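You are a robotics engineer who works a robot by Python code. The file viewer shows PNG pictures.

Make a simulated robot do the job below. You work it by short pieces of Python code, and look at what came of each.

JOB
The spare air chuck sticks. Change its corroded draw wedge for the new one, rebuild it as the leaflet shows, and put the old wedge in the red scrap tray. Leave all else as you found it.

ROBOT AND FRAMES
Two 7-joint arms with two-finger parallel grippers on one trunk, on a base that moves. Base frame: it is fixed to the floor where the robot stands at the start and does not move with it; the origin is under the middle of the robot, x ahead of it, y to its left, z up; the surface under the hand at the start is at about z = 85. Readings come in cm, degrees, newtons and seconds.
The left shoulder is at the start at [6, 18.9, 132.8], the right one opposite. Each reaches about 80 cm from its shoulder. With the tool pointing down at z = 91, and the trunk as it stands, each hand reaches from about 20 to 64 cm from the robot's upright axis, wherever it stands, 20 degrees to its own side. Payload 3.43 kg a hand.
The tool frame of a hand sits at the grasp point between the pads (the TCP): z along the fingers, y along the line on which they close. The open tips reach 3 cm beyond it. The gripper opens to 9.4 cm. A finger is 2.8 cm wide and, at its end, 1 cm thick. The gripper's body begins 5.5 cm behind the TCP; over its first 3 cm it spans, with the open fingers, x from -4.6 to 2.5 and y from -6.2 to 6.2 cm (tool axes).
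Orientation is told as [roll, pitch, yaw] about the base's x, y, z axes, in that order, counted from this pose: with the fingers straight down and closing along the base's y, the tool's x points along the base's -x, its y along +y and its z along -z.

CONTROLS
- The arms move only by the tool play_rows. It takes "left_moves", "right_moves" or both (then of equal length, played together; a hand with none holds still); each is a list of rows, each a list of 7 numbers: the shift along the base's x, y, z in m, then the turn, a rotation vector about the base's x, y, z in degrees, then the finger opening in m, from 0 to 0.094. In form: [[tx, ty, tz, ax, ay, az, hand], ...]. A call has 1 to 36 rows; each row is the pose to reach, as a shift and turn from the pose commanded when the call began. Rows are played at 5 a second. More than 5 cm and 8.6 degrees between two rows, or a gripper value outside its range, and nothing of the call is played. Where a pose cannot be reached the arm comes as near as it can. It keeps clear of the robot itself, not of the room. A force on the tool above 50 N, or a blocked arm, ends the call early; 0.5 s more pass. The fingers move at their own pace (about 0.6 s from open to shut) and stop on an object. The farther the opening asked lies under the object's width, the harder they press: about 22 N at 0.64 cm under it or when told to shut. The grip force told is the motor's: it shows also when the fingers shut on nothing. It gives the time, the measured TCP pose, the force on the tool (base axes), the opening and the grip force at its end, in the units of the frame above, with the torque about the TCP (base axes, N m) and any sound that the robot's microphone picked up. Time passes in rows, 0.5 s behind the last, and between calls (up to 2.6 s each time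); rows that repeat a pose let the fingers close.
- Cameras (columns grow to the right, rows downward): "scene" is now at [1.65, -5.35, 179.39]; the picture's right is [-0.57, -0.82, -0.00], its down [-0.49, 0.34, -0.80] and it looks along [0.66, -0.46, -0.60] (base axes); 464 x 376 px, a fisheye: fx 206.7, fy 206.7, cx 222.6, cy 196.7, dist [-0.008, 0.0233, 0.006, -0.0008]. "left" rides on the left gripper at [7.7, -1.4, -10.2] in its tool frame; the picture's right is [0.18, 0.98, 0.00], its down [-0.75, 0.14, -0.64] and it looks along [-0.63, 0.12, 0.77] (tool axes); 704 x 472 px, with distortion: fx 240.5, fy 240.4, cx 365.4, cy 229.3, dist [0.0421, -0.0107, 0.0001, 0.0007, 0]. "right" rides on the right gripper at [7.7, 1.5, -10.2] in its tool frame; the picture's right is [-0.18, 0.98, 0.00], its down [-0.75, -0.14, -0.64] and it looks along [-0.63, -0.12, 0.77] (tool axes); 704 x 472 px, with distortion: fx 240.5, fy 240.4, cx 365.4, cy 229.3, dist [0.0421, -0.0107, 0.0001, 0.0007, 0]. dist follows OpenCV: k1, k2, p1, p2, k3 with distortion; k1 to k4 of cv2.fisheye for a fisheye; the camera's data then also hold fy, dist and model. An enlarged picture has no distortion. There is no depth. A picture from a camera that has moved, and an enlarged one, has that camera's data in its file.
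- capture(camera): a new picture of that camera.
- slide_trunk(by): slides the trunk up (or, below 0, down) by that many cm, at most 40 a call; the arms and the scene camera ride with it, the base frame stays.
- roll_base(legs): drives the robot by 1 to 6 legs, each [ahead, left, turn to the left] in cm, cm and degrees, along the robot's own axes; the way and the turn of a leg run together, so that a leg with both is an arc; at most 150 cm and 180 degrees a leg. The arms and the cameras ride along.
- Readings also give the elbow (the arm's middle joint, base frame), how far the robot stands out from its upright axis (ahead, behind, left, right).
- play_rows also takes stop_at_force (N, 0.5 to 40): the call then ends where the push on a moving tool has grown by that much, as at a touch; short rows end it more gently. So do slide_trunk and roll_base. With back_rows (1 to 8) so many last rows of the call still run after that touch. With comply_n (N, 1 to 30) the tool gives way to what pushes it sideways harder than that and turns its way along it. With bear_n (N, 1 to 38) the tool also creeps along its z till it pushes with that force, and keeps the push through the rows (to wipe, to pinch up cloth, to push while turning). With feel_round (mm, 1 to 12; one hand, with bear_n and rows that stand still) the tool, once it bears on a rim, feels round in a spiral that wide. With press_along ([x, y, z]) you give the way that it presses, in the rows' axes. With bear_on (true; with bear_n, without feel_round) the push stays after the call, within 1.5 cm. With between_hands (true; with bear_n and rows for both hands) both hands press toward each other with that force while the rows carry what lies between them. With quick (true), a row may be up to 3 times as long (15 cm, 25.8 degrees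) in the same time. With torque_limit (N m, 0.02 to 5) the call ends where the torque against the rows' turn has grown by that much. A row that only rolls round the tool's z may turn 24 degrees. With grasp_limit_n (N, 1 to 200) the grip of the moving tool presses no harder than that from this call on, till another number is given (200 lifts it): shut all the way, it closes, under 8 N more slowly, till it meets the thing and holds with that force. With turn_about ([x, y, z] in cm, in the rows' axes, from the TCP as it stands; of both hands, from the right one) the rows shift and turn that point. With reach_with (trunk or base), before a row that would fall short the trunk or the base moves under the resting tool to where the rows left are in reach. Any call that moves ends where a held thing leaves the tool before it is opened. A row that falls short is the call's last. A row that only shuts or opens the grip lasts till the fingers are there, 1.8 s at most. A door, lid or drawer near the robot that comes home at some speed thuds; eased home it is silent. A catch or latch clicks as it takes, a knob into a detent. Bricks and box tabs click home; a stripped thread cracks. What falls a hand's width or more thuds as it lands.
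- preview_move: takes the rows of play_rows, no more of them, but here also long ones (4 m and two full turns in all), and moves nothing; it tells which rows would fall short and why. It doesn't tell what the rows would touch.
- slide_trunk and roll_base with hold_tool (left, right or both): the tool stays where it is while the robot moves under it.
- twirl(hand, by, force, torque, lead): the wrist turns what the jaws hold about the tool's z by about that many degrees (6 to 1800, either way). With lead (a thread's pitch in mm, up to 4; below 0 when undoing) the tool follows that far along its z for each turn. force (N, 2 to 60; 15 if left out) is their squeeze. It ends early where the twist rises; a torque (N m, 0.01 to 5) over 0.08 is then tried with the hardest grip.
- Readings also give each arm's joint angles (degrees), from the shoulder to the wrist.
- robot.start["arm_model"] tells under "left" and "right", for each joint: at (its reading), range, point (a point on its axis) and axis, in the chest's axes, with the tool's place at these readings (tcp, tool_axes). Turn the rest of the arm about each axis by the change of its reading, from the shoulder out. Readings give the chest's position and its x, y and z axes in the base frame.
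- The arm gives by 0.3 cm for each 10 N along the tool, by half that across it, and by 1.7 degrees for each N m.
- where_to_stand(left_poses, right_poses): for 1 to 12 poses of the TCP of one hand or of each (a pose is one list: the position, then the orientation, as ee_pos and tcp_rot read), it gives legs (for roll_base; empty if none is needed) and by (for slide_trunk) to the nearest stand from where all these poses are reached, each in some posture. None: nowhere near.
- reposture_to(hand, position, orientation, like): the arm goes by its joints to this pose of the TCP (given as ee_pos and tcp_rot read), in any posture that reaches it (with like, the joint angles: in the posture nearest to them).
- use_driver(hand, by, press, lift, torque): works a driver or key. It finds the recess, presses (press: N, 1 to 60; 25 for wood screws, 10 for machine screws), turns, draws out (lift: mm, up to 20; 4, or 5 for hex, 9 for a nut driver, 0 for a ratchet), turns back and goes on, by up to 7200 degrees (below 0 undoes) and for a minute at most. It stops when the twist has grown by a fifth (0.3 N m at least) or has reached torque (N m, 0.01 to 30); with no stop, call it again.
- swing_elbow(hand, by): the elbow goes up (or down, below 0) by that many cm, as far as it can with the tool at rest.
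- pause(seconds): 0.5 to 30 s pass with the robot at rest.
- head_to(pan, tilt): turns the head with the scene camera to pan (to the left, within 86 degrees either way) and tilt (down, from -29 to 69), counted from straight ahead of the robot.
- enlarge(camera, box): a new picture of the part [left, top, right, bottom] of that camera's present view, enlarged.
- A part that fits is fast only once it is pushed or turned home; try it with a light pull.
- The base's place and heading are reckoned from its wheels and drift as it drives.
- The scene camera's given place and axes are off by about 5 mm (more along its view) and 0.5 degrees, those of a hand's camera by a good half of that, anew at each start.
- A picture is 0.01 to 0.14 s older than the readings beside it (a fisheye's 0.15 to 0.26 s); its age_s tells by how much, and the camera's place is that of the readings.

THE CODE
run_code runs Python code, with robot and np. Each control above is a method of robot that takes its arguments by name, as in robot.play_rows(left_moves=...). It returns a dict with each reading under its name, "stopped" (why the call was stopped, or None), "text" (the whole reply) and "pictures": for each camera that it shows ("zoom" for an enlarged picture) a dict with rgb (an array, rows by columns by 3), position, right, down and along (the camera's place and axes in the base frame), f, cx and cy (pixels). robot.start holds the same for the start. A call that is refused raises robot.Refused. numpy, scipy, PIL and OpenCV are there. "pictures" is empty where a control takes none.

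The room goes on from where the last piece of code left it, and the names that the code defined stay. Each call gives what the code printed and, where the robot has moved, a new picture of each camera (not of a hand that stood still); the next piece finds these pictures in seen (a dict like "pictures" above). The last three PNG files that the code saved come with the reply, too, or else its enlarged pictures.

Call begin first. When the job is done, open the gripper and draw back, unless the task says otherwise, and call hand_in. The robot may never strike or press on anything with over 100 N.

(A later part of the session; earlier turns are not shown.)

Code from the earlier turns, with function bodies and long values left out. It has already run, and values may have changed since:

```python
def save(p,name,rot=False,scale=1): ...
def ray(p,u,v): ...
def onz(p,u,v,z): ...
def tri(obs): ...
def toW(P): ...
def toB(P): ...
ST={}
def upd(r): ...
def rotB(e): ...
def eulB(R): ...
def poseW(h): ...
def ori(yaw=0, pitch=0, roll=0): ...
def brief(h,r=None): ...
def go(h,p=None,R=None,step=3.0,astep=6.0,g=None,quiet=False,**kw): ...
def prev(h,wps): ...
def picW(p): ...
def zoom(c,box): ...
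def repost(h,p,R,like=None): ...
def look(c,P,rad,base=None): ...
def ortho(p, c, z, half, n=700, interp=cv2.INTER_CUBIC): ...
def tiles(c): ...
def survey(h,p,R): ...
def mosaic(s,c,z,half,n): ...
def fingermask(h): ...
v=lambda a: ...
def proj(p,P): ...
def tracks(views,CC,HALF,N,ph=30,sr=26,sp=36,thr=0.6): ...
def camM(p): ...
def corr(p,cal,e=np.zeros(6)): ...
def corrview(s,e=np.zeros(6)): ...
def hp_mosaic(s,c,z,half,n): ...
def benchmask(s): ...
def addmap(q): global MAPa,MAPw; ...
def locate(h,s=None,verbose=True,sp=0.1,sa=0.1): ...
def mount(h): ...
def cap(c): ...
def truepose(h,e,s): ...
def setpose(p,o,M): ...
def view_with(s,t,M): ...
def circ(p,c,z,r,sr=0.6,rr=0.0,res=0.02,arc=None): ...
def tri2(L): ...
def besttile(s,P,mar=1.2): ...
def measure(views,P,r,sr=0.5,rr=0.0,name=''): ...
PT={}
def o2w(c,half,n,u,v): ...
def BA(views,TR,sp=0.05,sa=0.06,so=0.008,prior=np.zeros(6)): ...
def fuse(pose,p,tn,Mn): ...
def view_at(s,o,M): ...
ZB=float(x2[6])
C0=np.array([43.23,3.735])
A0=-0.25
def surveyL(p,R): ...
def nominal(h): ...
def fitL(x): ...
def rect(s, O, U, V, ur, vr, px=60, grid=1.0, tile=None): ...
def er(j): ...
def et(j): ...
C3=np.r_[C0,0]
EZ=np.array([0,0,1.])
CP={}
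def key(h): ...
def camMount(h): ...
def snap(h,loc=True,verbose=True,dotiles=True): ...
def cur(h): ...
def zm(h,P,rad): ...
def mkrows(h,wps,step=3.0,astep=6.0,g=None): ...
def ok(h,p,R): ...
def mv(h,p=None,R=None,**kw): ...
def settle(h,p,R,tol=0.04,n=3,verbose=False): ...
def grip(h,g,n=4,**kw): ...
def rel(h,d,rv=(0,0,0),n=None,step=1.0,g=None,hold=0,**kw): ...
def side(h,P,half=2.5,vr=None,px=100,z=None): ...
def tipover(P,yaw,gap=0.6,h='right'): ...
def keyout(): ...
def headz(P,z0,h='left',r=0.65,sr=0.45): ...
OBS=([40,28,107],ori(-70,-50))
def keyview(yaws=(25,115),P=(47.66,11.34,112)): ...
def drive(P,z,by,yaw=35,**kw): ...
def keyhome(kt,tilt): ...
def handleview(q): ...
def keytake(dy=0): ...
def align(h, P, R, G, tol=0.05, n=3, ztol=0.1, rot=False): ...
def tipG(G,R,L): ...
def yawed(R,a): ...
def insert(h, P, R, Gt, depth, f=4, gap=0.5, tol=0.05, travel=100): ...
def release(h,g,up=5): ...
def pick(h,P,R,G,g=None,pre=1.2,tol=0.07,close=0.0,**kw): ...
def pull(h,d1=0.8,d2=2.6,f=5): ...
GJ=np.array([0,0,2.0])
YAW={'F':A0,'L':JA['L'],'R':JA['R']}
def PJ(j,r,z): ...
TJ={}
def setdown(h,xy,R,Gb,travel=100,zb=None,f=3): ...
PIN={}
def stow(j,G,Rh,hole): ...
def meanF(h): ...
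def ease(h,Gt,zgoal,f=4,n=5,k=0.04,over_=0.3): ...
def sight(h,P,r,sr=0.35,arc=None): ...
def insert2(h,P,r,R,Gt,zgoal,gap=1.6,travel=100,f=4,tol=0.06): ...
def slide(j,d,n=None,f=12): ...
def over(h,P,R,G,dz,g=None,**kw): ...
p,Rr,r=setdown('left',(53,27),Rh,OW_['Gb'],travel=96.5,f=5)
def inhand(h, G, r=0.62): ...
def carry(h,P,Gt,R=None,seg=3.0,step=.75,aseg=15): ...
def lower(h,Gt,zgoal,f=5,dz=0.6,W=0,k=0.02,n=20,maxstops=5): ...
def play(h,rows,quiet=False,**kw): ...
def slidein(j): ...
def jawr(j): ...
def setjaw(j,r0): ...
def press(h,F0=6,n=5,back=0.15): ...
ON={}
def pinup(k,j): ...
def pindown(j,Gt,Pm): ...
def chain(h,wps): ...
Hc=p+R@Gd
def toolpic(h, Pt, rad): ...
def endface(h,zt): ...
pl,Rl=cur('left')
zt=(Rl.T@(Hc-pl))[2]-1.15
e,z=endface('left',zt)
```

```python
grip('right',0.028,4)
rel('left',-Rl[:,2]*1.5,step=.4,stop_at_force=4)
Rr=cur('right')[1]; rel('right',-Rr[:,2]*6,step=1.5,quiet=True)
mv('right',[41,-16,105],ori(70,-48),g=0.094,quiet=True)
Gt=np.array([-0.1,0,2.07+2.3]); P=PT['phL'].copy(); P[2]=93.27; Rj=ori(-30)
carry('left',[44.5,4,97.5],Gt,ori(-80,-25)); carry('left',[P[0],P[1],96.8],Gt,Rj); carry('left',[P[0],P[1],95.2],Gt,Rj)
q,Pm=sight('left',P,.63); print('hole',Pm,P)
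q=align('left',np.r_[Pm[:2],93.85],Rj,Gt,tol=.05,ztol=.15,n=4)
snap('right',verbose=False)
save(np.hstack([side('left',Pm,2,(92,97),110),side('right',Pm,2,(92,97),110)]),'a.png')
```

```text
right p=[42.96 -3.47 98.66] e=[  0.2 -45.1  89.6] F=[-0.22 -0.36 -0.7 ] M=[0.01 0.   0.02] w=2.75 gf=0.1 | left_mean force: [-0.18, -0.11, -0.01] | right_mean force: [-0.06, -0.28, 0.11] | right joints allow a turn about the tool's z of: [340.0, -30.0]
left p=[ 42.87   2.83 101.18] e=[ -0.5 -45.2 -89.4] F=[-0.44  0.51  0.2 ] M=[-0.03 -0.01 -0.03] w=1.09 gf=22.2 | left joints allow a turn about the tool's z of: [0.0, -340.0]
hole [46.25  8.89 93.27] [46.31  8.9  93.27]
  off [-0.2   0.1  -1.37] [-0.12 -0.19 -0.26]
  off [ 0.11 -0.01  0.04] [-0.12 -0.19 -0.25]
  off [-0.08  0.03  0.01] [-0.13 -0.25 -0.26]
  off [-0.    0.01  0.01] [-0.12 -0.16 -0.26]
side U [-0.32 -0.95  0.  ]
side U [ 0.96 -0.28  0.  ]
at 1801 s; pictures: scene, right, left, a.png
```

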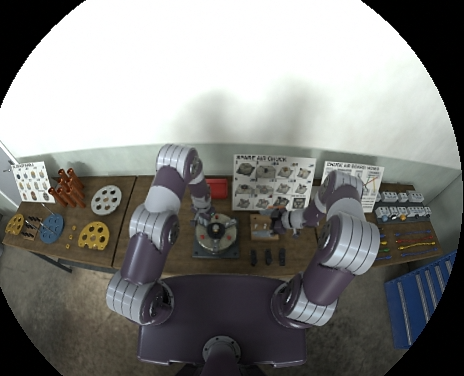

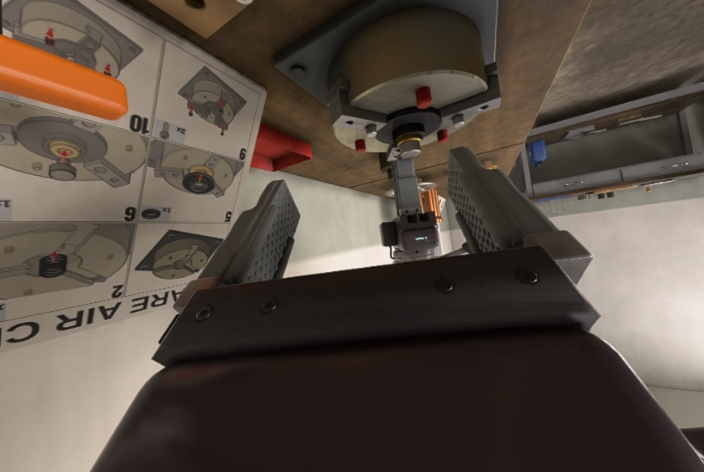

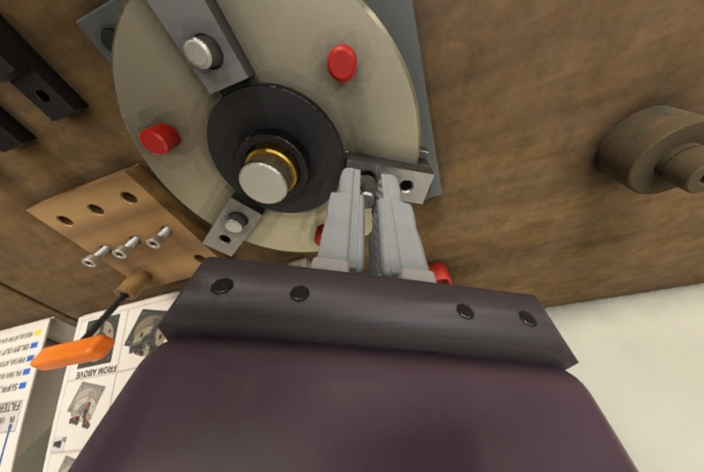

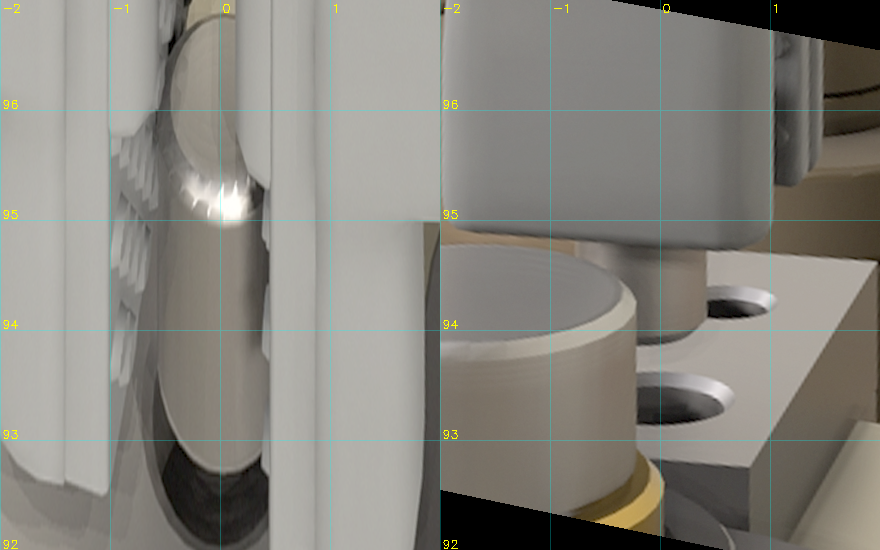

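```python
rel('left',[0.11,-0.035,-0.2],quiet=True)
z=lower('left',Gt,92.05,f=4,W=0.2,dz=.4,k=.03)
if z<92.6:
    release('left',0.026,3)
    rel('left',[0,0,3],step=1.5,quiet=True)
    mv('left',[42,8,104],ori(-60),g=0.094,astep=8,quiet=True); q=snap('left')
    save(rect(zm('left',[*C0,93],10),[*C0,94.3],[0,-1,0],[1,0,0],(-8,8),(-8,8),55),'a.png')
```

```text
z 93.30 [46.28  8.94] F [ 0.03 -0.24 -0.3 ] 
  z 93.08 [46.33  8.92] F [ 0.03 -0.62  1.84] 
  z 92.62 [46.31  9.05] F [-0.   -0.85 -0.26] 
  z 92.20 [46.24  8.99] F [ 1.63 -0.79 -0.26] 
  z 92.02 [46.41  8.99] F [ 0.04  0.34 -0.63] stop
locate n 250 e [ 0.   -0.06 -0.   -0.03 -0.04 -0.  ] sd [0.   0.   0.   0.01 0.01 0.  ] res 0.003
left true [ 42.08   7.86 103.94] [  0.11  -0.05 -60.52] read [ 42.1    7.92 103.95]
at 1813 s; pictures: scene, left, a.png
```

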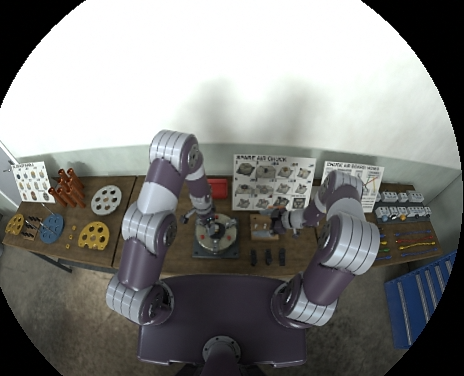

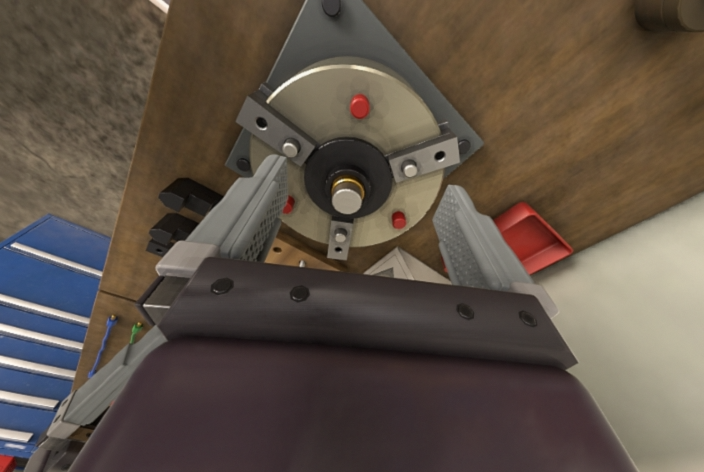

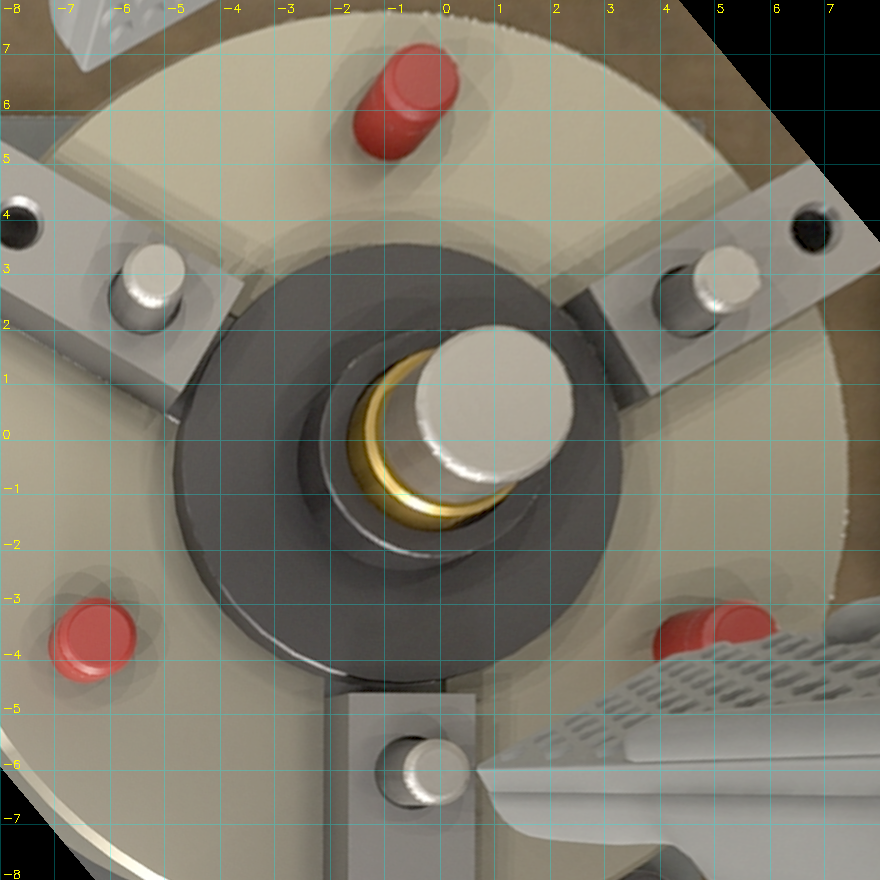

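```python
mv('left',[40,28,110],ori(0),astep=8,quiet=True); mv('left',*OBS,quiet=True)
mv('right',[38,-18,110],ori(0),quiet=True,g=0.045)
def topup(j):
    p,R=TJ[j]['put']; Pg=p+R@TJ[j]['G']; Pg[2]=ZB+1.8
    out=R@(TJ[j]['R'].T@er(j)); out[2]=0; out/=np.linalg.norm(out)
    Hs=Pg+out*2.6; Hs[2]=ZB+1.33
    Rg=ori(0)
    over('right',Pg,Rg,GJ,14,step=3,astep=8,g=0.045); over('right',Pg,Rg,GJ,5,step=3)
    q=snap('right'); zz=zm('right',Pg,5.5); c=circ(zm('right',Hs,1.6),Hs,Hs[2],.44,.45); print('hole',c,Hs)
    a=rect(zz,[Pg[0],Pg[1],ZB+1.4],[0,-1,0],[1,0,0],(-2.5,2.5),(-5.5,5.5),60)
    Hs=c[0]; Pg[:2]=(Hs-out*2.6)[:2]
    G,Rh=pick('right',Pg,Rg,GJ,pre=3.2)
    q=CP['right'][1]; p,Rh=q['tcp']; c=circ(zm('right',Hs,1.6),Hs,Hs[2],.44,.3); Gs=Rh.T@(c[0]-p); print('hole in tool',Gs)
    Gs[1]=0; sgn=np.sign(Gs[0]); Gp=Gs-np.array([sgn*2.8,0,0])+Rh.T@np.array([0,0,-1.33])
    rel('right',[0,0,2.4],step=.4,stop_at_force=8,quiet=True)
    carry('right',[33.3,-5.8,87.5],Gp,Rh,step=1); carry('right',[33.3,-5.8,95.2],Gp,Rh,step=1)
    Rj=yawed(Rh,YAW[j]-eulB(Rh)[2]); P=PJ(j,6,94.3)
    if j=='L': carry('right',[38,0,97.0],Gp,Rh,step=1); carry('right',[P[0],P[1],97.0],Gp,Rj,step=1)
    if j=='R': carry('right',[40,-5,95.2],Gp,yawed(Rh,-20),step=1); carry('right',[P[0]+.5,P[1]-1.5,95.2],Gp,Rj,step=1)
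    carry('right',[P[0],P[1],95.2],Gp,Rj,step=1)
    q=align('right',[PIN[j][0],PIN[j][1],94.7],Rj,Gp,tol=.05,ztol=.15,n=5,rot=True)
    snap('left',verbose=False)
    save(a,'a.png'); save(side('left',PIN[j],4.5,(92,98),110),'b.png')
    return Gp,Gs,Rj
q=CP['left'][1]
VP=[]
for p,R in (([41,4,104],ori(0)),([43,2,104],ori(90))):
    mv('right',p,R,g=0.094,astep=8,quiet=True); q=snap('right',verbose=False); VP.append(q)
for j in 'FLR':
    PIN[j]=measure(VP,PJ(j,6,94.3),.48,.25,0,'pin'+j); d=PIN[j]-C3; print('   r,t',round(d@er(j),3),round(d@et(j),3))
mv('right',[38,-10,106],ori(0),astep=8,quiet=True,g=0.045)
Gp,Gs,Rj=topup('L')
```

```text
pinF [37.187, 3.901, 94.272] r 0.480 [0.05 0.05]
   r,t 6.044 -0.139
pinL [46.266, 8.911, 94.39] r 0.480 [0.01 0.01]
   r,t 6.001 -0.015
pinR [46.28, -1.588, 94.18] r 0.480 [0.02 0.02]
   r,t 6.135 0.007
locate n 88 e [ 0.01  0.01 -0.06 -0.05  0.02  0.08] sd [0.01 0.01 0.   0.01 0.02 0.01] res 0.003
right true [ 32.05 -14.2   93.61] [-0.05  0.18  0.1 ] read [ 31.95 -14.29  93.54]
hole (array([ 34.58, -13.95,  86.31]), 0.44, np.float64(0.4071126420145618)) [ 34.57 -14.04  86.31]
  off [ 0.05 -0.05  0.05] [-0.06 -0.17  0.23]
  off [ 0.12 -0.1  -0.06] [-0.06 -0.17  0.19]
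  off [ 0.03 -0.01 -0.01] [-0.08 -0.11  0.21]
right p=[ 32.01 -13.92  88.78] e=[ 0.   0.2 -0.3] F=[0.97 1.07 0.8 ] M=[-0.01  0.04 -0.01] w=2.59 gf=21.9 | left_mean force: [0.0, 0.0, 0.07] | right_mean force: [0.3, -0.75, 1.59] | right joints allow a turn about the tool's z of: [160.0, -180.0]
G [ 0.04 -0.04  2.02]
hole in tool [-2.58  0.02  2.48]
  off [-0.14 -0.15 -0.28] [-0.01  0.06 -0.32]
  off [-0.02 -0.05 -0.03] [-0.05  0.13 -0.29]
  off [0.   0.1  0.12] [-0.01  0.05 -0.3 ]
  off [-0.   -0.04 -0.03] [-0.01  0.08 -0.3 ]
side U [-0.93 -0.37  0.  ]
at 1860 s; pictures: scene, right, left, a.png, b.png
```

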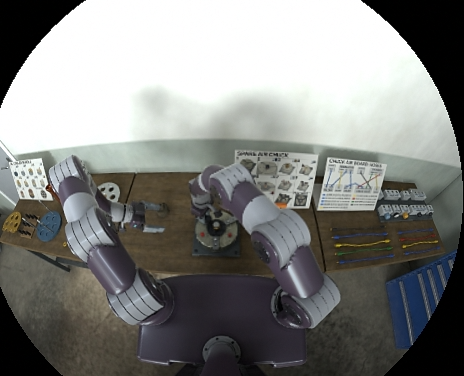

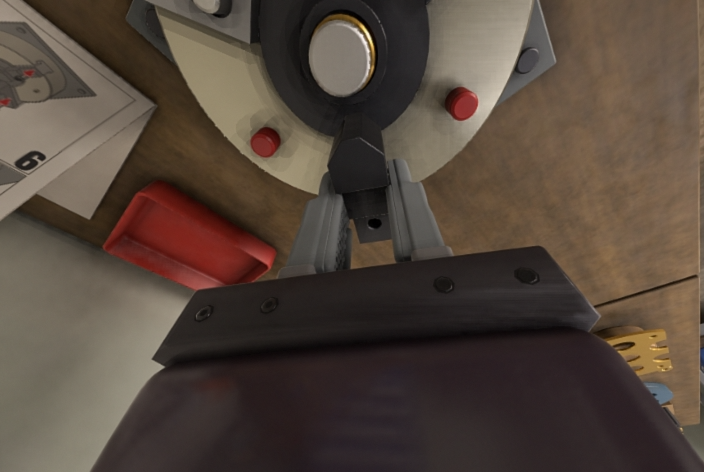

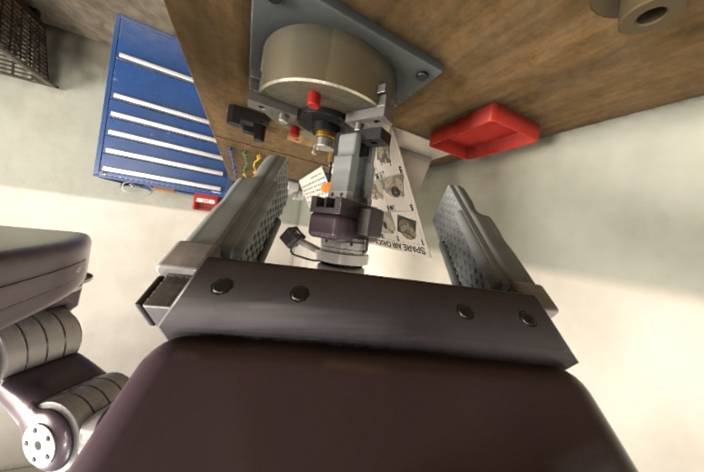

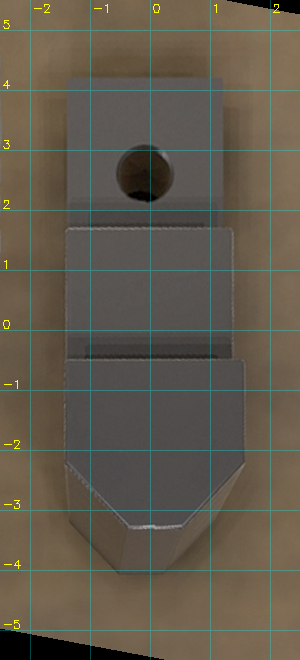

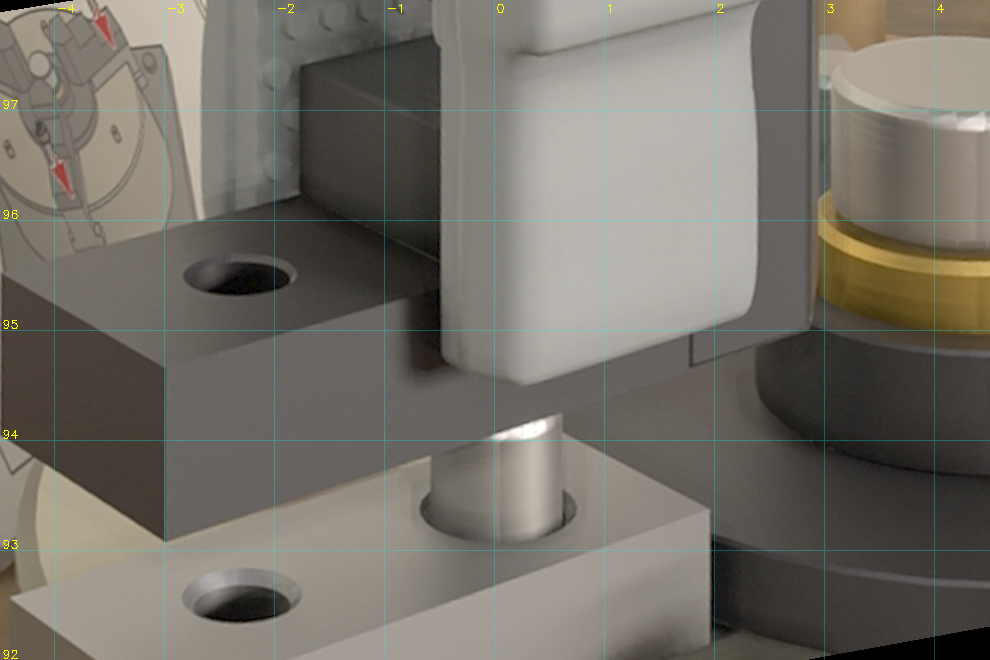

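```python
def topdown(j,Gp):
    z=lower('right',Gp,93.38,f=4,W=3.8,dz=.4,k=.03)
    if z>93.6: raise RuntimeError('jaw high')
    press('right',F0=4)
    release('right',0.045,4.5)
    q=snap('right',verbose=False); c=circ(zm('right',PJ(j,8.8,94.7),1.6),PJ(j,8.8,0),94.72,.44,.3); d=c[0]-C3; print('hole r,t',d@er(j),d@et(j))
    snap('left',verbose=False)
    return side('left',PIN[j],4.5,(92,98),110)
a=topdown('L',Gp)
save(a,'c.png')
PIN['F']=np.r_[(PT['phF'][:2]+PJ('F',6,0)[:2])/2,94.3]; PIN['R']=np.r_[PT['phR'][:2],94.3]; print(PIN)
rel('right',[0,0,3],step=1.5,quiet=True); mv('right',[38,-12,106],ori(0),astep=8,quiet=True)
Gp,Gs,Rj=topup('R')
```

```text
z 94.28 [46.14  9.  ] F [ 0.08 -0.05 -3.51] 
  z 94.01 [46.17  9.01] F [ 0.62  0.29 -3.32] 
  z 93.63 [46.2  9. ] F [-0.09 -0.21 -3.65] 
  z 93.45 [46.2  9. ] F [-0.21 -0.53 -0.1 ] 
  press [46.31  9.21 97.26] [-0.12 -0.83  2.5 ]
  press [46.32  9.21 97.26] [-0.92 -1.01  7.21]
hole r,t 8.831594691945293 0.02044871414476901
side U [-0.93 -0.37  0.  ]
{'F': array([37.25,  3.78, 94.3 ]), 'L': array([46.27,  8.91, 94.39]), 'R': array([46.23, -1.46, 94.3 ])}
locate n 80 e [-0.05 -0.01 -0.03 -0.04 -0.    0.01] sd [0.01 0.01 0.01 0.02 0.04 0.01] res 0.003
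right true [ 32.34 -21.07  93.84] [ 0.07 -0.02  0.19] read [ 32.39 -21.06  93.82]
hole (array([ 34.92, -21.11,  86.31]), 0.44, np.float64(0.4289889932105992)) [ 34.89 -21.11  86.31]
  off [ 0.06 -0.06 -0.06] [-0.01 -0.08  0.3 ]
  off [ 0.02 -0.1   0.06] [-0.02 -0.13  0.28]
  off [-0.01  0.06 -0.03] [-0.02 -0.07  0.32]
right p=[ 32.34 -21.16  88.84] e=[-0.1  0.1 -0.3] F=[ 0.44 -2.57  3.2 ] M=[-0.04 -0.14 -0.02] w=2.58 gf=21.7 | left_mean force: [0.08, -0.07, -0.07] | right_mean force: [-0.06, -1.14, 1.44] | right joints allow a turn about the tool's z of: [340.0, -330.0]
G [0.01 0.07 2.09]
hole in tool [-2.59  0.01  2.55]
  off [-0.06 -0.06 -0.71] [-0.4  -0.06  0.13]
  off [0.03 0.01 0.04] [ 0.17 -0.1   0.11]
side U [-0.96 -0.28  0.  ]
at 1904 s; pictures: scene, right, c.png, a.png, b.png
```

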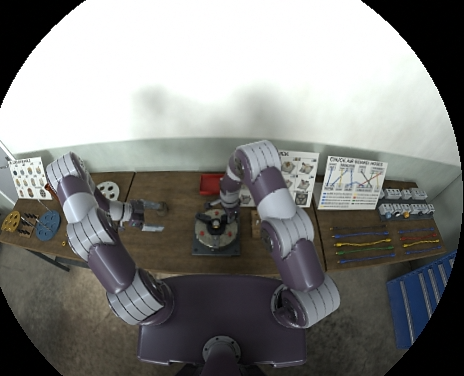

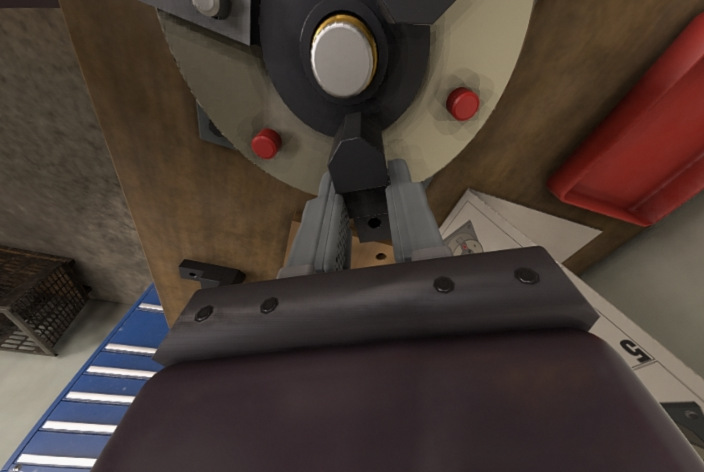

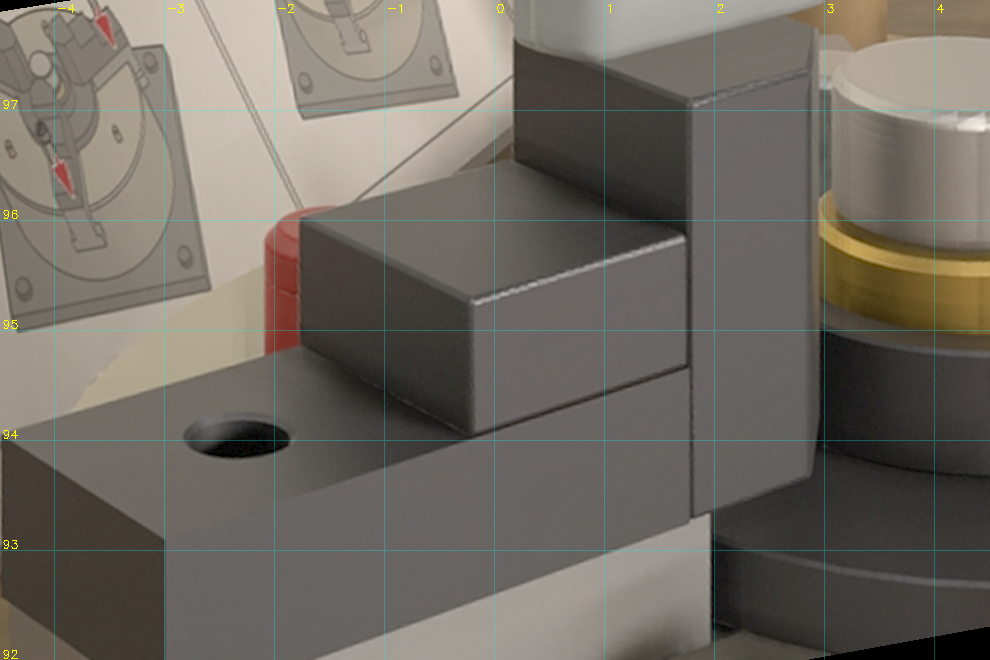

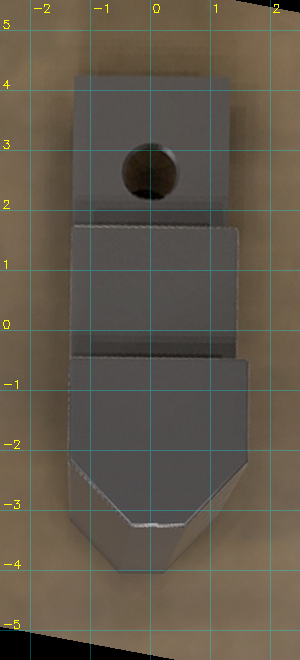

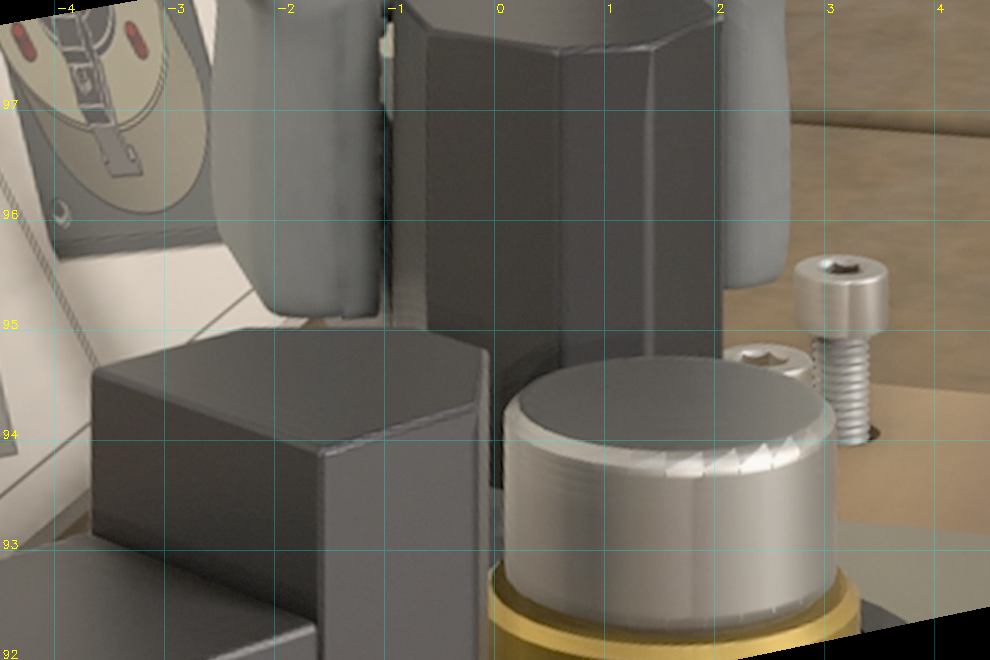

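```python
a=topdown('R',Gp)
save(zm('right',PJ('R',6,94),6),'c.png',True)
rel('right',[0,0,3],step=1.5,quiet=True); mv('right',[38,-18,106],ori(0),astep=8,quiet=True)
Gp,Gs,Rj=topup('F')
```

```text
z 94.28 [46.12 -1.55] F [-0.11 -0.21 -3.65] 
  z 93.76 [46.26 -1.6 ] F [ 0.46  0.22 -3.48] 
  z 93.52 [46.09 -1.42] F [ 0.33 -0.04 -3.36] 
  z 93.45 [46.1 -1.6] F [-0.05 -0.02 -3.14] stop
  press [46.21 -1.78 97.33] [-0.07 -0.08 -0.44]
  press [46.21 -1.78 97.32] [-0.66 -0.92  4.63]
hole r,t 8.82967043340555 0.05507896177550718
side U [-0.96 -0.28  0.  ]
locate n 84 e [-0.06 -0.   -0.04  0.05 -0.03  0.  ] sd [0.01 0.01 0.   0.02 0.03 0.01] res 0.003
right true [ 32.56 -27.83  93.84] [ 0.05 -0.13 -0.01] read [ 32.63 -27.83  93.91]
hole (array([ 29.69, -27.86,  86.31]), 0.44, np.float64(0.4881061848393106)) [ 29.71 -27.85  86.31]
  off [ 0.02 -0.   -0.07] [ 0.26 -0.03  0.  ]
  off [-0.01  0.05  0.01] [ 0.2  -0.04  0.02]
right p=[ 32.18 -27.87  88.71] e=[-0.2  0.  -0.1] F=[-0.36 -0.19 -0.5 ] M=[ 0.05 -0.01  0.  ] w=2.6 gf=21.7 | left_mean force: [-0.23, -0.13, -0.09] | right_mean force: [0.03, -0.18, -0.09] | right joints allow a turn about the tool's z of: [190.0, -150.0]
G [0.01 0.01 2.02]
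hole in tool [2.61 0.02 2.49]
NOT OK [37.04  3.77 99.02] right hand would fall short: row 1, 2 (row 1: joint 5 at its end (1 is at the shoulder); short by 1.9 cm and 0.0 degrees; another posture of the arm reaches the last pose; with reach_with the robot looks for a place from which the rows are in reach)
Traceback (most recent call last):
  File "code110", line 5, in <module>
    Gp,Gs,Rj=topup('F')
             ~~~~~^^^^^
  File "code108", line 22, in topup
    carry('right',[P[0],P[1],95.2],Gp,Rj,step=1)
    ~~~~~^^^^^^^^^^^^^^^^^^^^^^^^^^^^^^^^^^^^^^^
  File "code84", line 5, in carry
    if not ok(h,P-R@Gt,R): raise RuntimeError('unreachable')
                           ^^^^^^^^^^^^^^^^^^^^^^^^^^^^^^^^^
RuntimeError: unreachable
at 1941 s; pictures: scene, right, c.png
```

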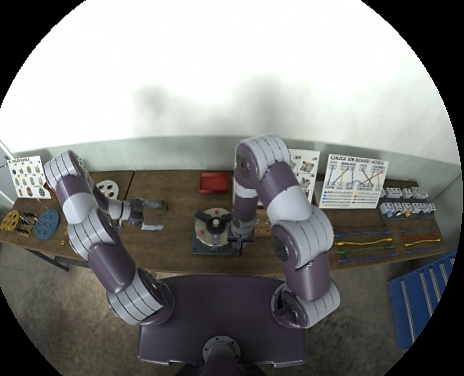

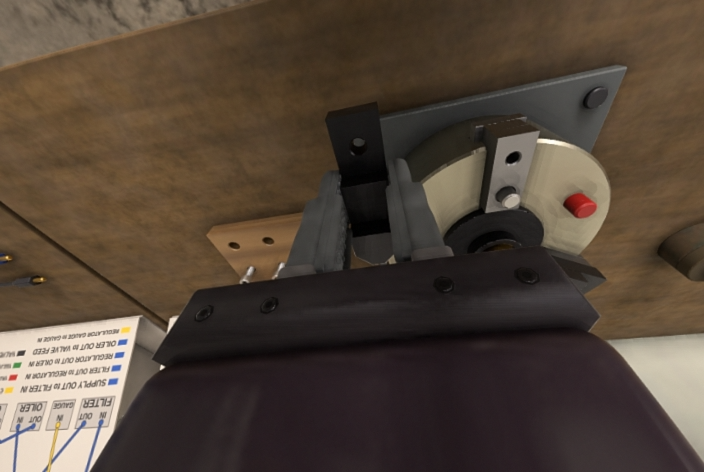

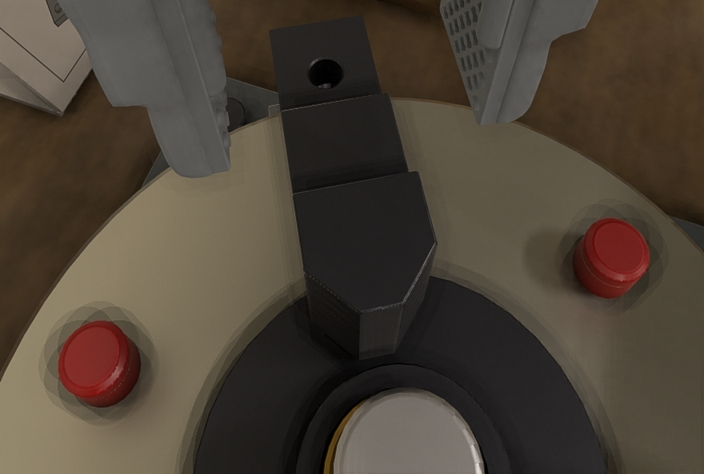

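```python
print(ST['right_joint angles'],ST['right_elbow'],ST['trunk travel left (down, up)'],ST['chest position']); brief('right')
print(ST['left_joint angles'])
```

```text
[-25.4, 45.1, 14.9, 121.0, 3.4, -1.0, 22.2] [35.26, -53.59, 146.82] [-87.7, 11.3] [7.94, -39.04, 130.44]
right p=[33.11 -5.79 98.95] e=[-0.1  0.1  0. ] F=[ 0.63 -0.05 -2.9 ] M=[ 0.02  0.05 -0.02] w=2.6 gf=21.7
[39.5, 56.0, -3.1, 115.5, 62.1, 54.6, -166.7]
at 1941 s; pictures: none, as the robot has not moved
```

```python
p,Rh=cur('right'); Gs=np.array([2.61,0,2.49]); Gp=Gs-np.array([2.8,0,0])+np.array([0,0,1.33])
Rj=ori(A0); T=PJ('F',6,95.2)-Rj@Gp
def pv(wps,step=1,astep=3):
    rows=mkrows('right',wps,step,astep); print(len(rows),robot.preview_move(right_moves=[[float(x) for x in q] for q in rows])['text'])
pv([(T,Rj)])
pv([(p+[1.5,0,0],Rj),(T,Rj)])
pv([(p+[0,0,2.5],Rj),(T+[0,0,2.5],Rj),(T,Rj)])
```

```text
11 right hand would fall short: row 4, 5, 6, 7, 8, 9, 10, 11 (row 4: joint 5 at its end (1 is at the shoulder); short by 0.6 cm and 0.0 degrees; another posture of the arm reaches the last pose; with reach_with the robot looks for a place from which the rows are in reach)
12 every row is in reach
17 right hand would fall short: row 4, 5, 6, 7, 8, 9, 10, 11, 12, 13, 14, 15, 16, 17 (row 4: the arm can't take that pose from this posture; short by 1.0 cm and 0.0 degrees; another posture of the arm reaches the last pose; with reach_with the robot looks for a place from which the rows are in reach)
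at 1941 s; pictures: scene
```

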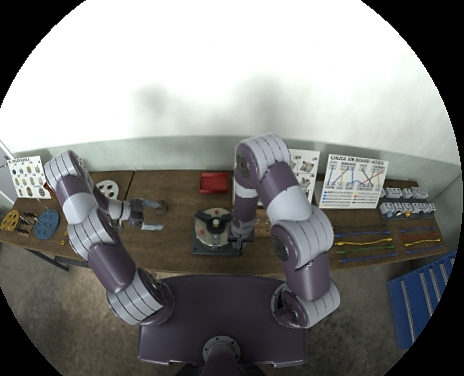

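```python
r=play('right',mkrows('right',[(p+[1.5,0,0],Rj),(T,Rj)],1,3)); print(ST['right_joint angles'])
q=align('right',[PIN['F'][0],PIN['F'][1],94.7],Rj,Gp,tol=.05,ztol=.15,n=5,rot=True)
snap('left',verbose=False)
save(side('left',PIN['F'],5,(92,98),110),'b.png')
```

```text
right p=[36.9   3.68 99.17] e=[-0.2  0.1  0. ] F=[ 0.32 -0.85 -3.8 ] M=[-0.01  0.01 -0.02] w=2.6 gf=21.5 | right joints allow a turn about the tool's z of: [130.0, -210.0]
[-35.9, 56.1, 1.9, 108.8, -0.4, 13.2, 36.4]
  off [ 0.09  0.09 -0.52] [ 0.15 -0.03 -0.22]
  off [-0.05 -0.02 -0.  ] [ 0.14 -0.01 -0.22]
  off [-0.04 -0.01  0.02] [ 0.13 -0.   -0.22]
side U [-1.   -0.09  0.  ]
at 1945 s; pictures: scene, right, b.png
```

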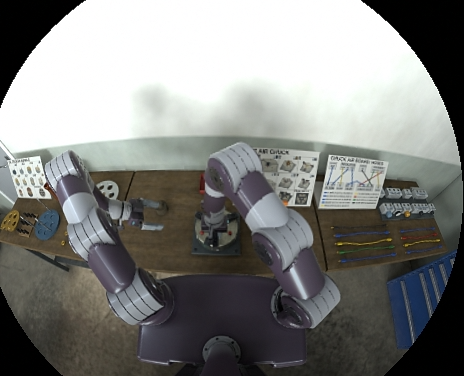

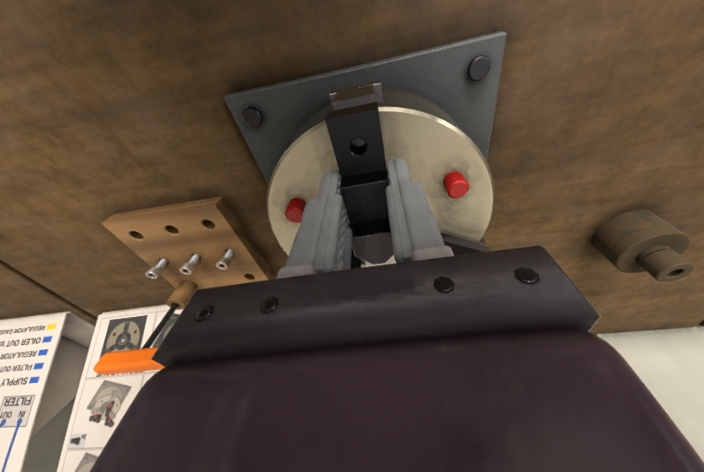

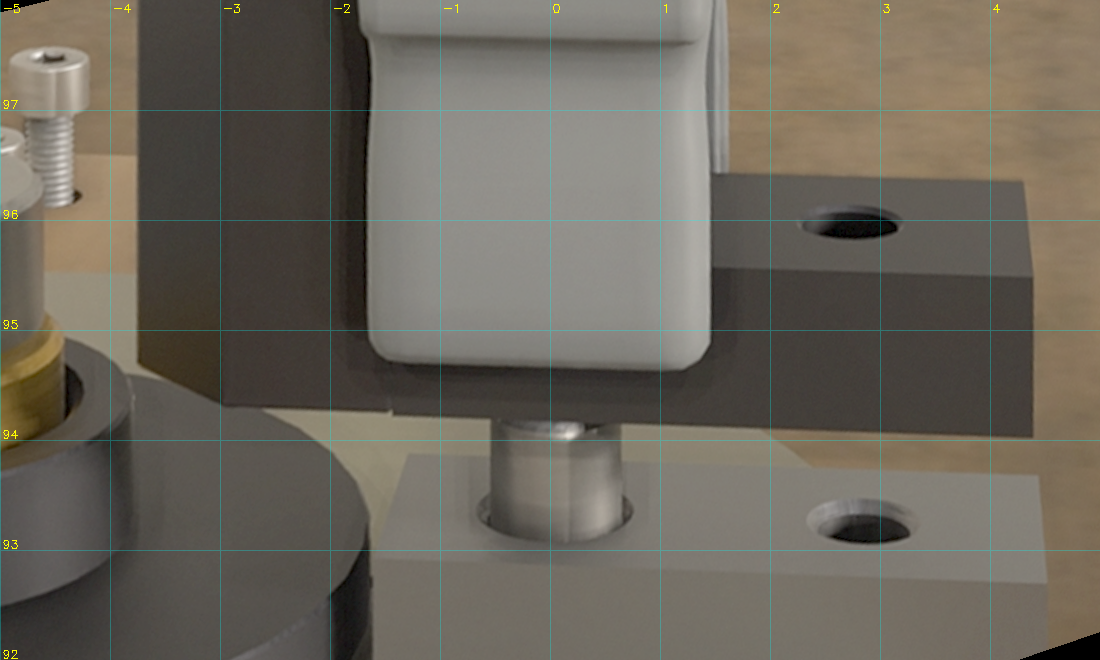

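```python
rel('right',[-0.12,0,-0.1],quiet=True)
a=topdown('F',Gp); save(a,'a.png')
ims=[]; HV={}
for j in 'FLR':
    # camera straight above the hole
    R=ori({'F':0,'L':20,'R':0}[j]); t,M=camMount('right'); P=PJ(j,8.8,94.72)
    T=P+[-1.2,0,19]-R@t; mv('right',T,R,g=0.094,astep=8,quiet=True); q=snap('right',verbose=False); z=zm('right',P,1.6)
    c=circ(z,P,94.72,.44,.3); d=c[0]-C3; print(j,'hole r,t',d@er(j),d@et(j)); HV[j]=c[0]
    ims.append(rect(z,P,[0,-1,0],[1,0,0],(-1,1),(-1,1),200,0))
save(np.hstack(ims),'b.png')
```

```text
z 94.23 [37.09  3.88] F [-0.06  0.25 -3.34] 
  z 93.87 [37.17  3.86] F [ 1.6   0.43 -3.51] 
  z 93.35 [37.14  3.77] F [ 0.04  0.1  -3.57] 
  z 93.46 [37.21  3.73] F [ 0.04  0.11 -3.47] stop
  press [36.91  3.71 97.16] [-0.28 -0.51  2.13]
  press [36.9   3.72 97.16] [-0.02 -1.17  5.45]
hole r,t 8.941337924582085 -0.05285759535579945
side U [-1.   -0.09  0.  ]
F hole r,t 8.930750504600956 -0.0791159171811117
NOT OK [ 53.67  12.64 103.82] right hand would fall short: row 3 (row 3: joint 6 at its end (1 is at the shoulder); short by 1.0 cm and 1.0 degrees; no clear posture reaches the last pose from here; it does with the base 10.0 cm ahead and 0.0 to the left; it does with the tool turned by [12.0, -9.0, 0.0] degrees about the base axes; with reach_with the robot looks for a place from which the rows are in reach)
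Traceback (most recent call last):
  File "code114", line 8, in <module>
    T=P+[-1.2,0,19]-R@t; mv('right',T,R,g=0.094,astep=8,quiet=True); q=snap('right',verbose=False); z=zm('right',P,1.6)
                         ~~^^^^^^^^^^^^^^^^^^^^^^^^^^^^^^^^^^^^^^^^
  File "code28", line 37, in mv
    if not ok(h,p,R): raise RuntimeError('unreachable')
                      ^^^^^^^^^^^^^^^^^^^^^^^^^^^^^^^^^
RuntimeError: unreachable
at 1960 s; pictures: scene, right, a.png
```

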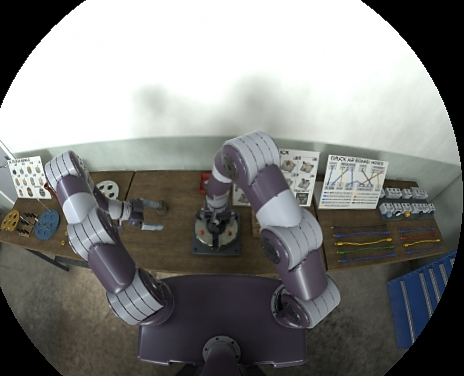

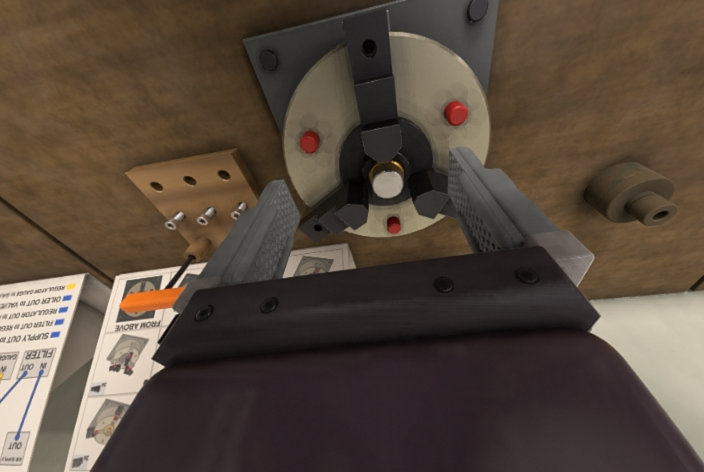

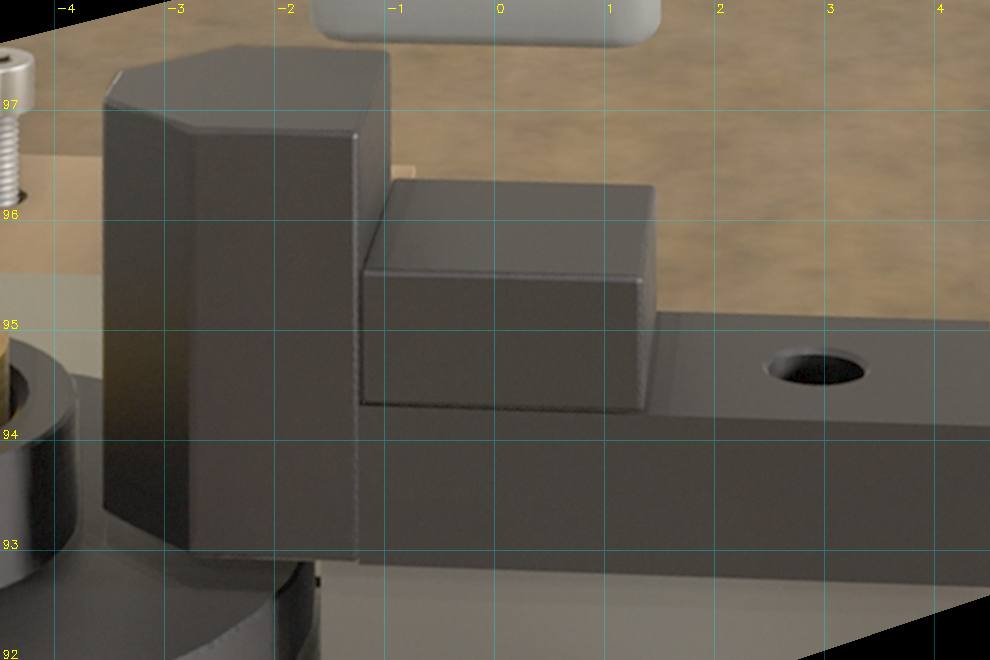

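```python
snap('left',verbose=False)
a=rect(zm('left',PJ('F',8,93.5),4.5),C3-1.25*et('F'),er('F'),EZ,(4,11.5),(91.5,96),130,.5)
save(a,'a.png')
for j in 'LR':
    R=ori({'L':-60,'R':60}[j]); t,M=camMount('right'); P=PJ(j,8.8,94.72)
    T=P+[0,0,19]-R@t+1.0*R[:,0]; mv('right',T,R,g=0.094,astep=8,quiet=True); q=snap('right',verbose=False); z=zm('right',P,1.6)
    c=circ(z,P,94.72,.44,.3); d=c[0]-C3; print(j,'hole r,t',d@er(j),d@et(j)); HV[j]=c[0]
    ims.append(rect(z,P,[0,-1,0],[1,0,0],(-1,1),(-1,1),200,0))
GAM=.4
save((255*(np.hstack(ims)/255.)**.7).astype(np.uint8),'b.png'); GAM=.6
```

```text
L hole r,t 8.815969164643255 0.027535078251620472
R hole r,t 8.780843394603096 -0.01451665359245259
at 1966 s; pictures: scene, right, a.png, b.png
```

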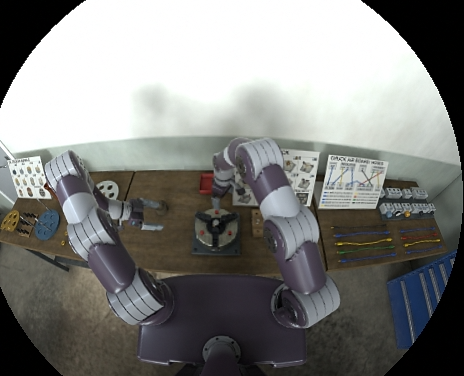

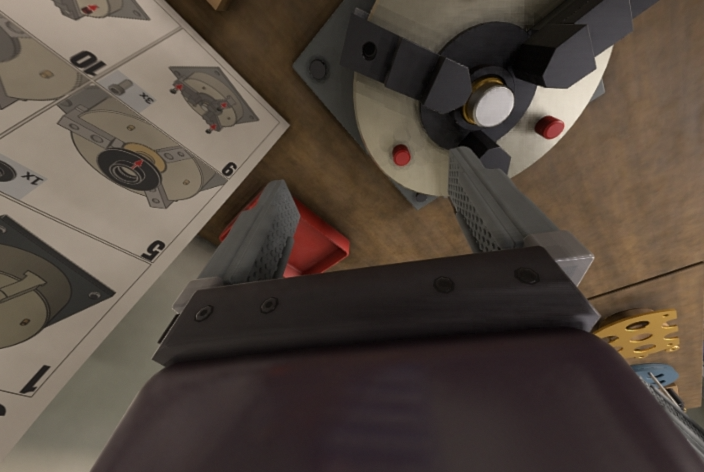

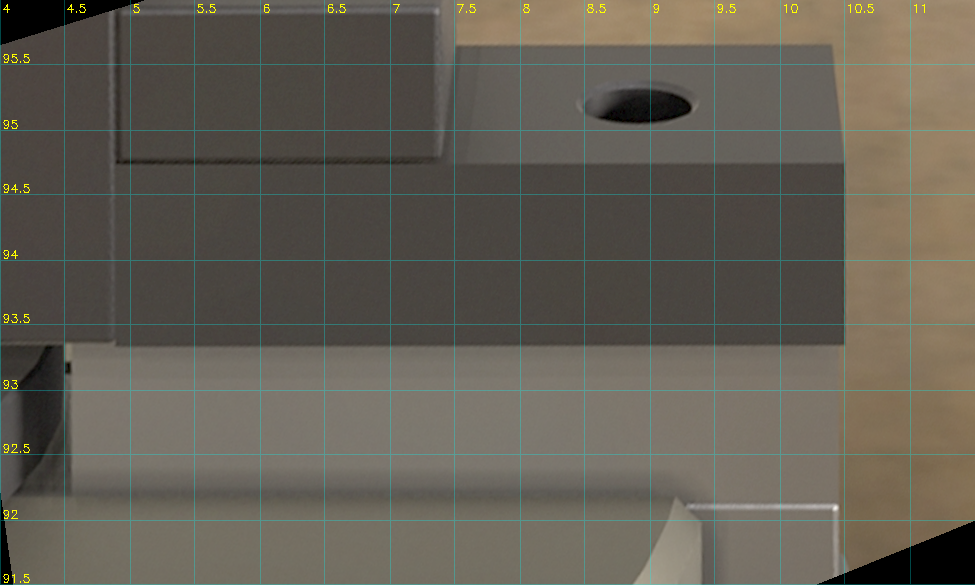

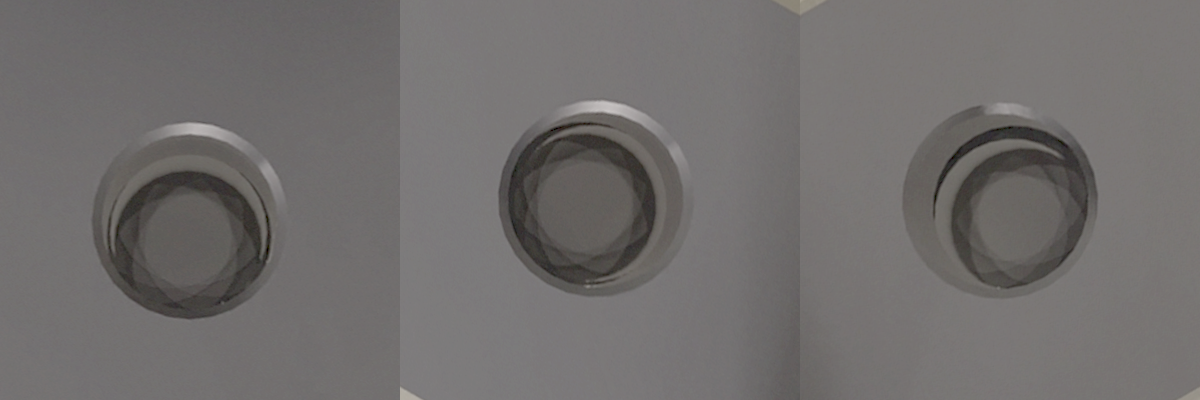

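```python
def screwup(k,j):
    Ph=np.r_[ON['s%d'%k][:2],88.66]
    if j=='L': Rg=ori(90); Gg=np.array([0.3,0,2.58]); Rj_=60+A0-90
    else: Rg=ori(0,-10); Gg=np.array([-0.3,0,2.62]); Rj_={'F':A0,'R':120+A0}[j]
    p=cur('right')[0]
    if p[2]<103: rel('right',[0,0,103-p[2]],step=2,quiet=True)
    over('right',Ph,Rg,Gg,14,step=3,astep=8,g=0.026); over('right',Ph,Rg,Gg,3.5,step=2)
    q=snap('right',verbose=False); c=circ(zm('right',Ph,1.5),Ph,89.03,.65,.3); print('head',c[0],Ph); Ph[:2]=.5*(Ph[:2]+c[0][:2])
    G,Rh=pick('right',Ph,Rg,Gg,pre=1.2)
    assert pull('right',0.6,1.4,f=6)
    Gt=tipG(G,Rh,2.98); Gt[1]=0; Rj=yawed(Rh,Rj_); P=HV[j].copy()
    return Gt,Rh,Rj,P
def screwover(j,Gt,Rh,Rj,P):
    t=cur('right')[0]+cur('right')[1]@Gt
    carry('right',[42,t[1],87.7],Gt,Rh,step=1); carry('right',[37.5,-12,87.7],Gt,Rh,step=1); carry('right',[35,-6,87.7],Gt,Rh,step=1); carry('right',[35.3,-5.7,95.6],Gt,Rh,step=1)
    if j=='L': carry('right',[38,-2,98],Gt,Rh,step=1); carry('right',[P[0],P[1],98],Gt,Rj,step=1)
    if j=='R': carry('right',[40,-4.5,96],Gt,yawed(Rh,60),step=1)
    carry('right',[P[0],P[1],96.3],Gt,Rj,step=1)
    q,Pm=sight('right',P,.44); print('hole',Pm,P); Pm[:2]=.5*(Pm[:2]+P[:2])
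    q=align('right',np.r_[Pm[:2],95.15],Rj,Gt,tol=.05,ztol=.15,n=4)
    snap('left',verbose=False)
    save(np.hstack([side('left',Pm,2,(93.5,98.5),110),side('right',Pm,2,(93.5,98.5),110)]),'a.png')
    return Pm
Gt,Rh,Rj,P=screwup(2,'F')
Pm=screwover('F',Gt,Rh,Rj,P)
```

```text
head [ 48.12 -24.81  89.03] [ 48.08 -24.83  88.66]
  off [ 0.   -0.04 -0.04] [-0.22 -0.08  0.13]
  off [ 0.06 -0.   -0.16] [-0.19  0.1   0.07]
  off [-0.04  0.03  0.01] [-0.2   0.08  0.09]
right p=[ 47.37 -24.94  91.15] e=[  0.1 -10.1  -0. ] F=[0.48 0.53 0.5 ] M=[-0.03  0.    0.  ] w=1.18 gf=21.9 | left_mean force: [-0.02, 0.07, -0.03] | right_mean force: [0.07, -0.18, 0.3] | right joints allow a turn about the tool's z of: [330.0, -150.0]
G [-0.22  0.03  2.57]
right p=[ 47.58 -24.95  91.85] e=[  0.1 -10.1  -0. ] F=[-0.53 -0.34  0.9 ] M=[-0.01 -0.01  0.02] w=1.18 gf=22.1 | right joints allow a turn about the tool's z of: [330.0, -150.0]
right p=[ 47.49 -24.93  93.15] e=[  0.2 -10.1   0. ] F=[-0.44  0.51  0.  ] M=[-0.02 -0.01 -0.02] w=1.18 gf=21.9 | right joints allow a turn about the tool's z of: [320.0, -150.0]
hole [34.31  3.82 94.72] [34.3   3.85 94.72]
  off [-0.23  0.02 -1.08] [0.07 0.23 0.34]
  off [-0.02  0.03 -0.01] [0.05 0.26 0.39]
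side U [-1. -0.  0.]
side U [-0.14 -0.99  0.  ]
at 1997 s; pictures: scene, right, a.png
```

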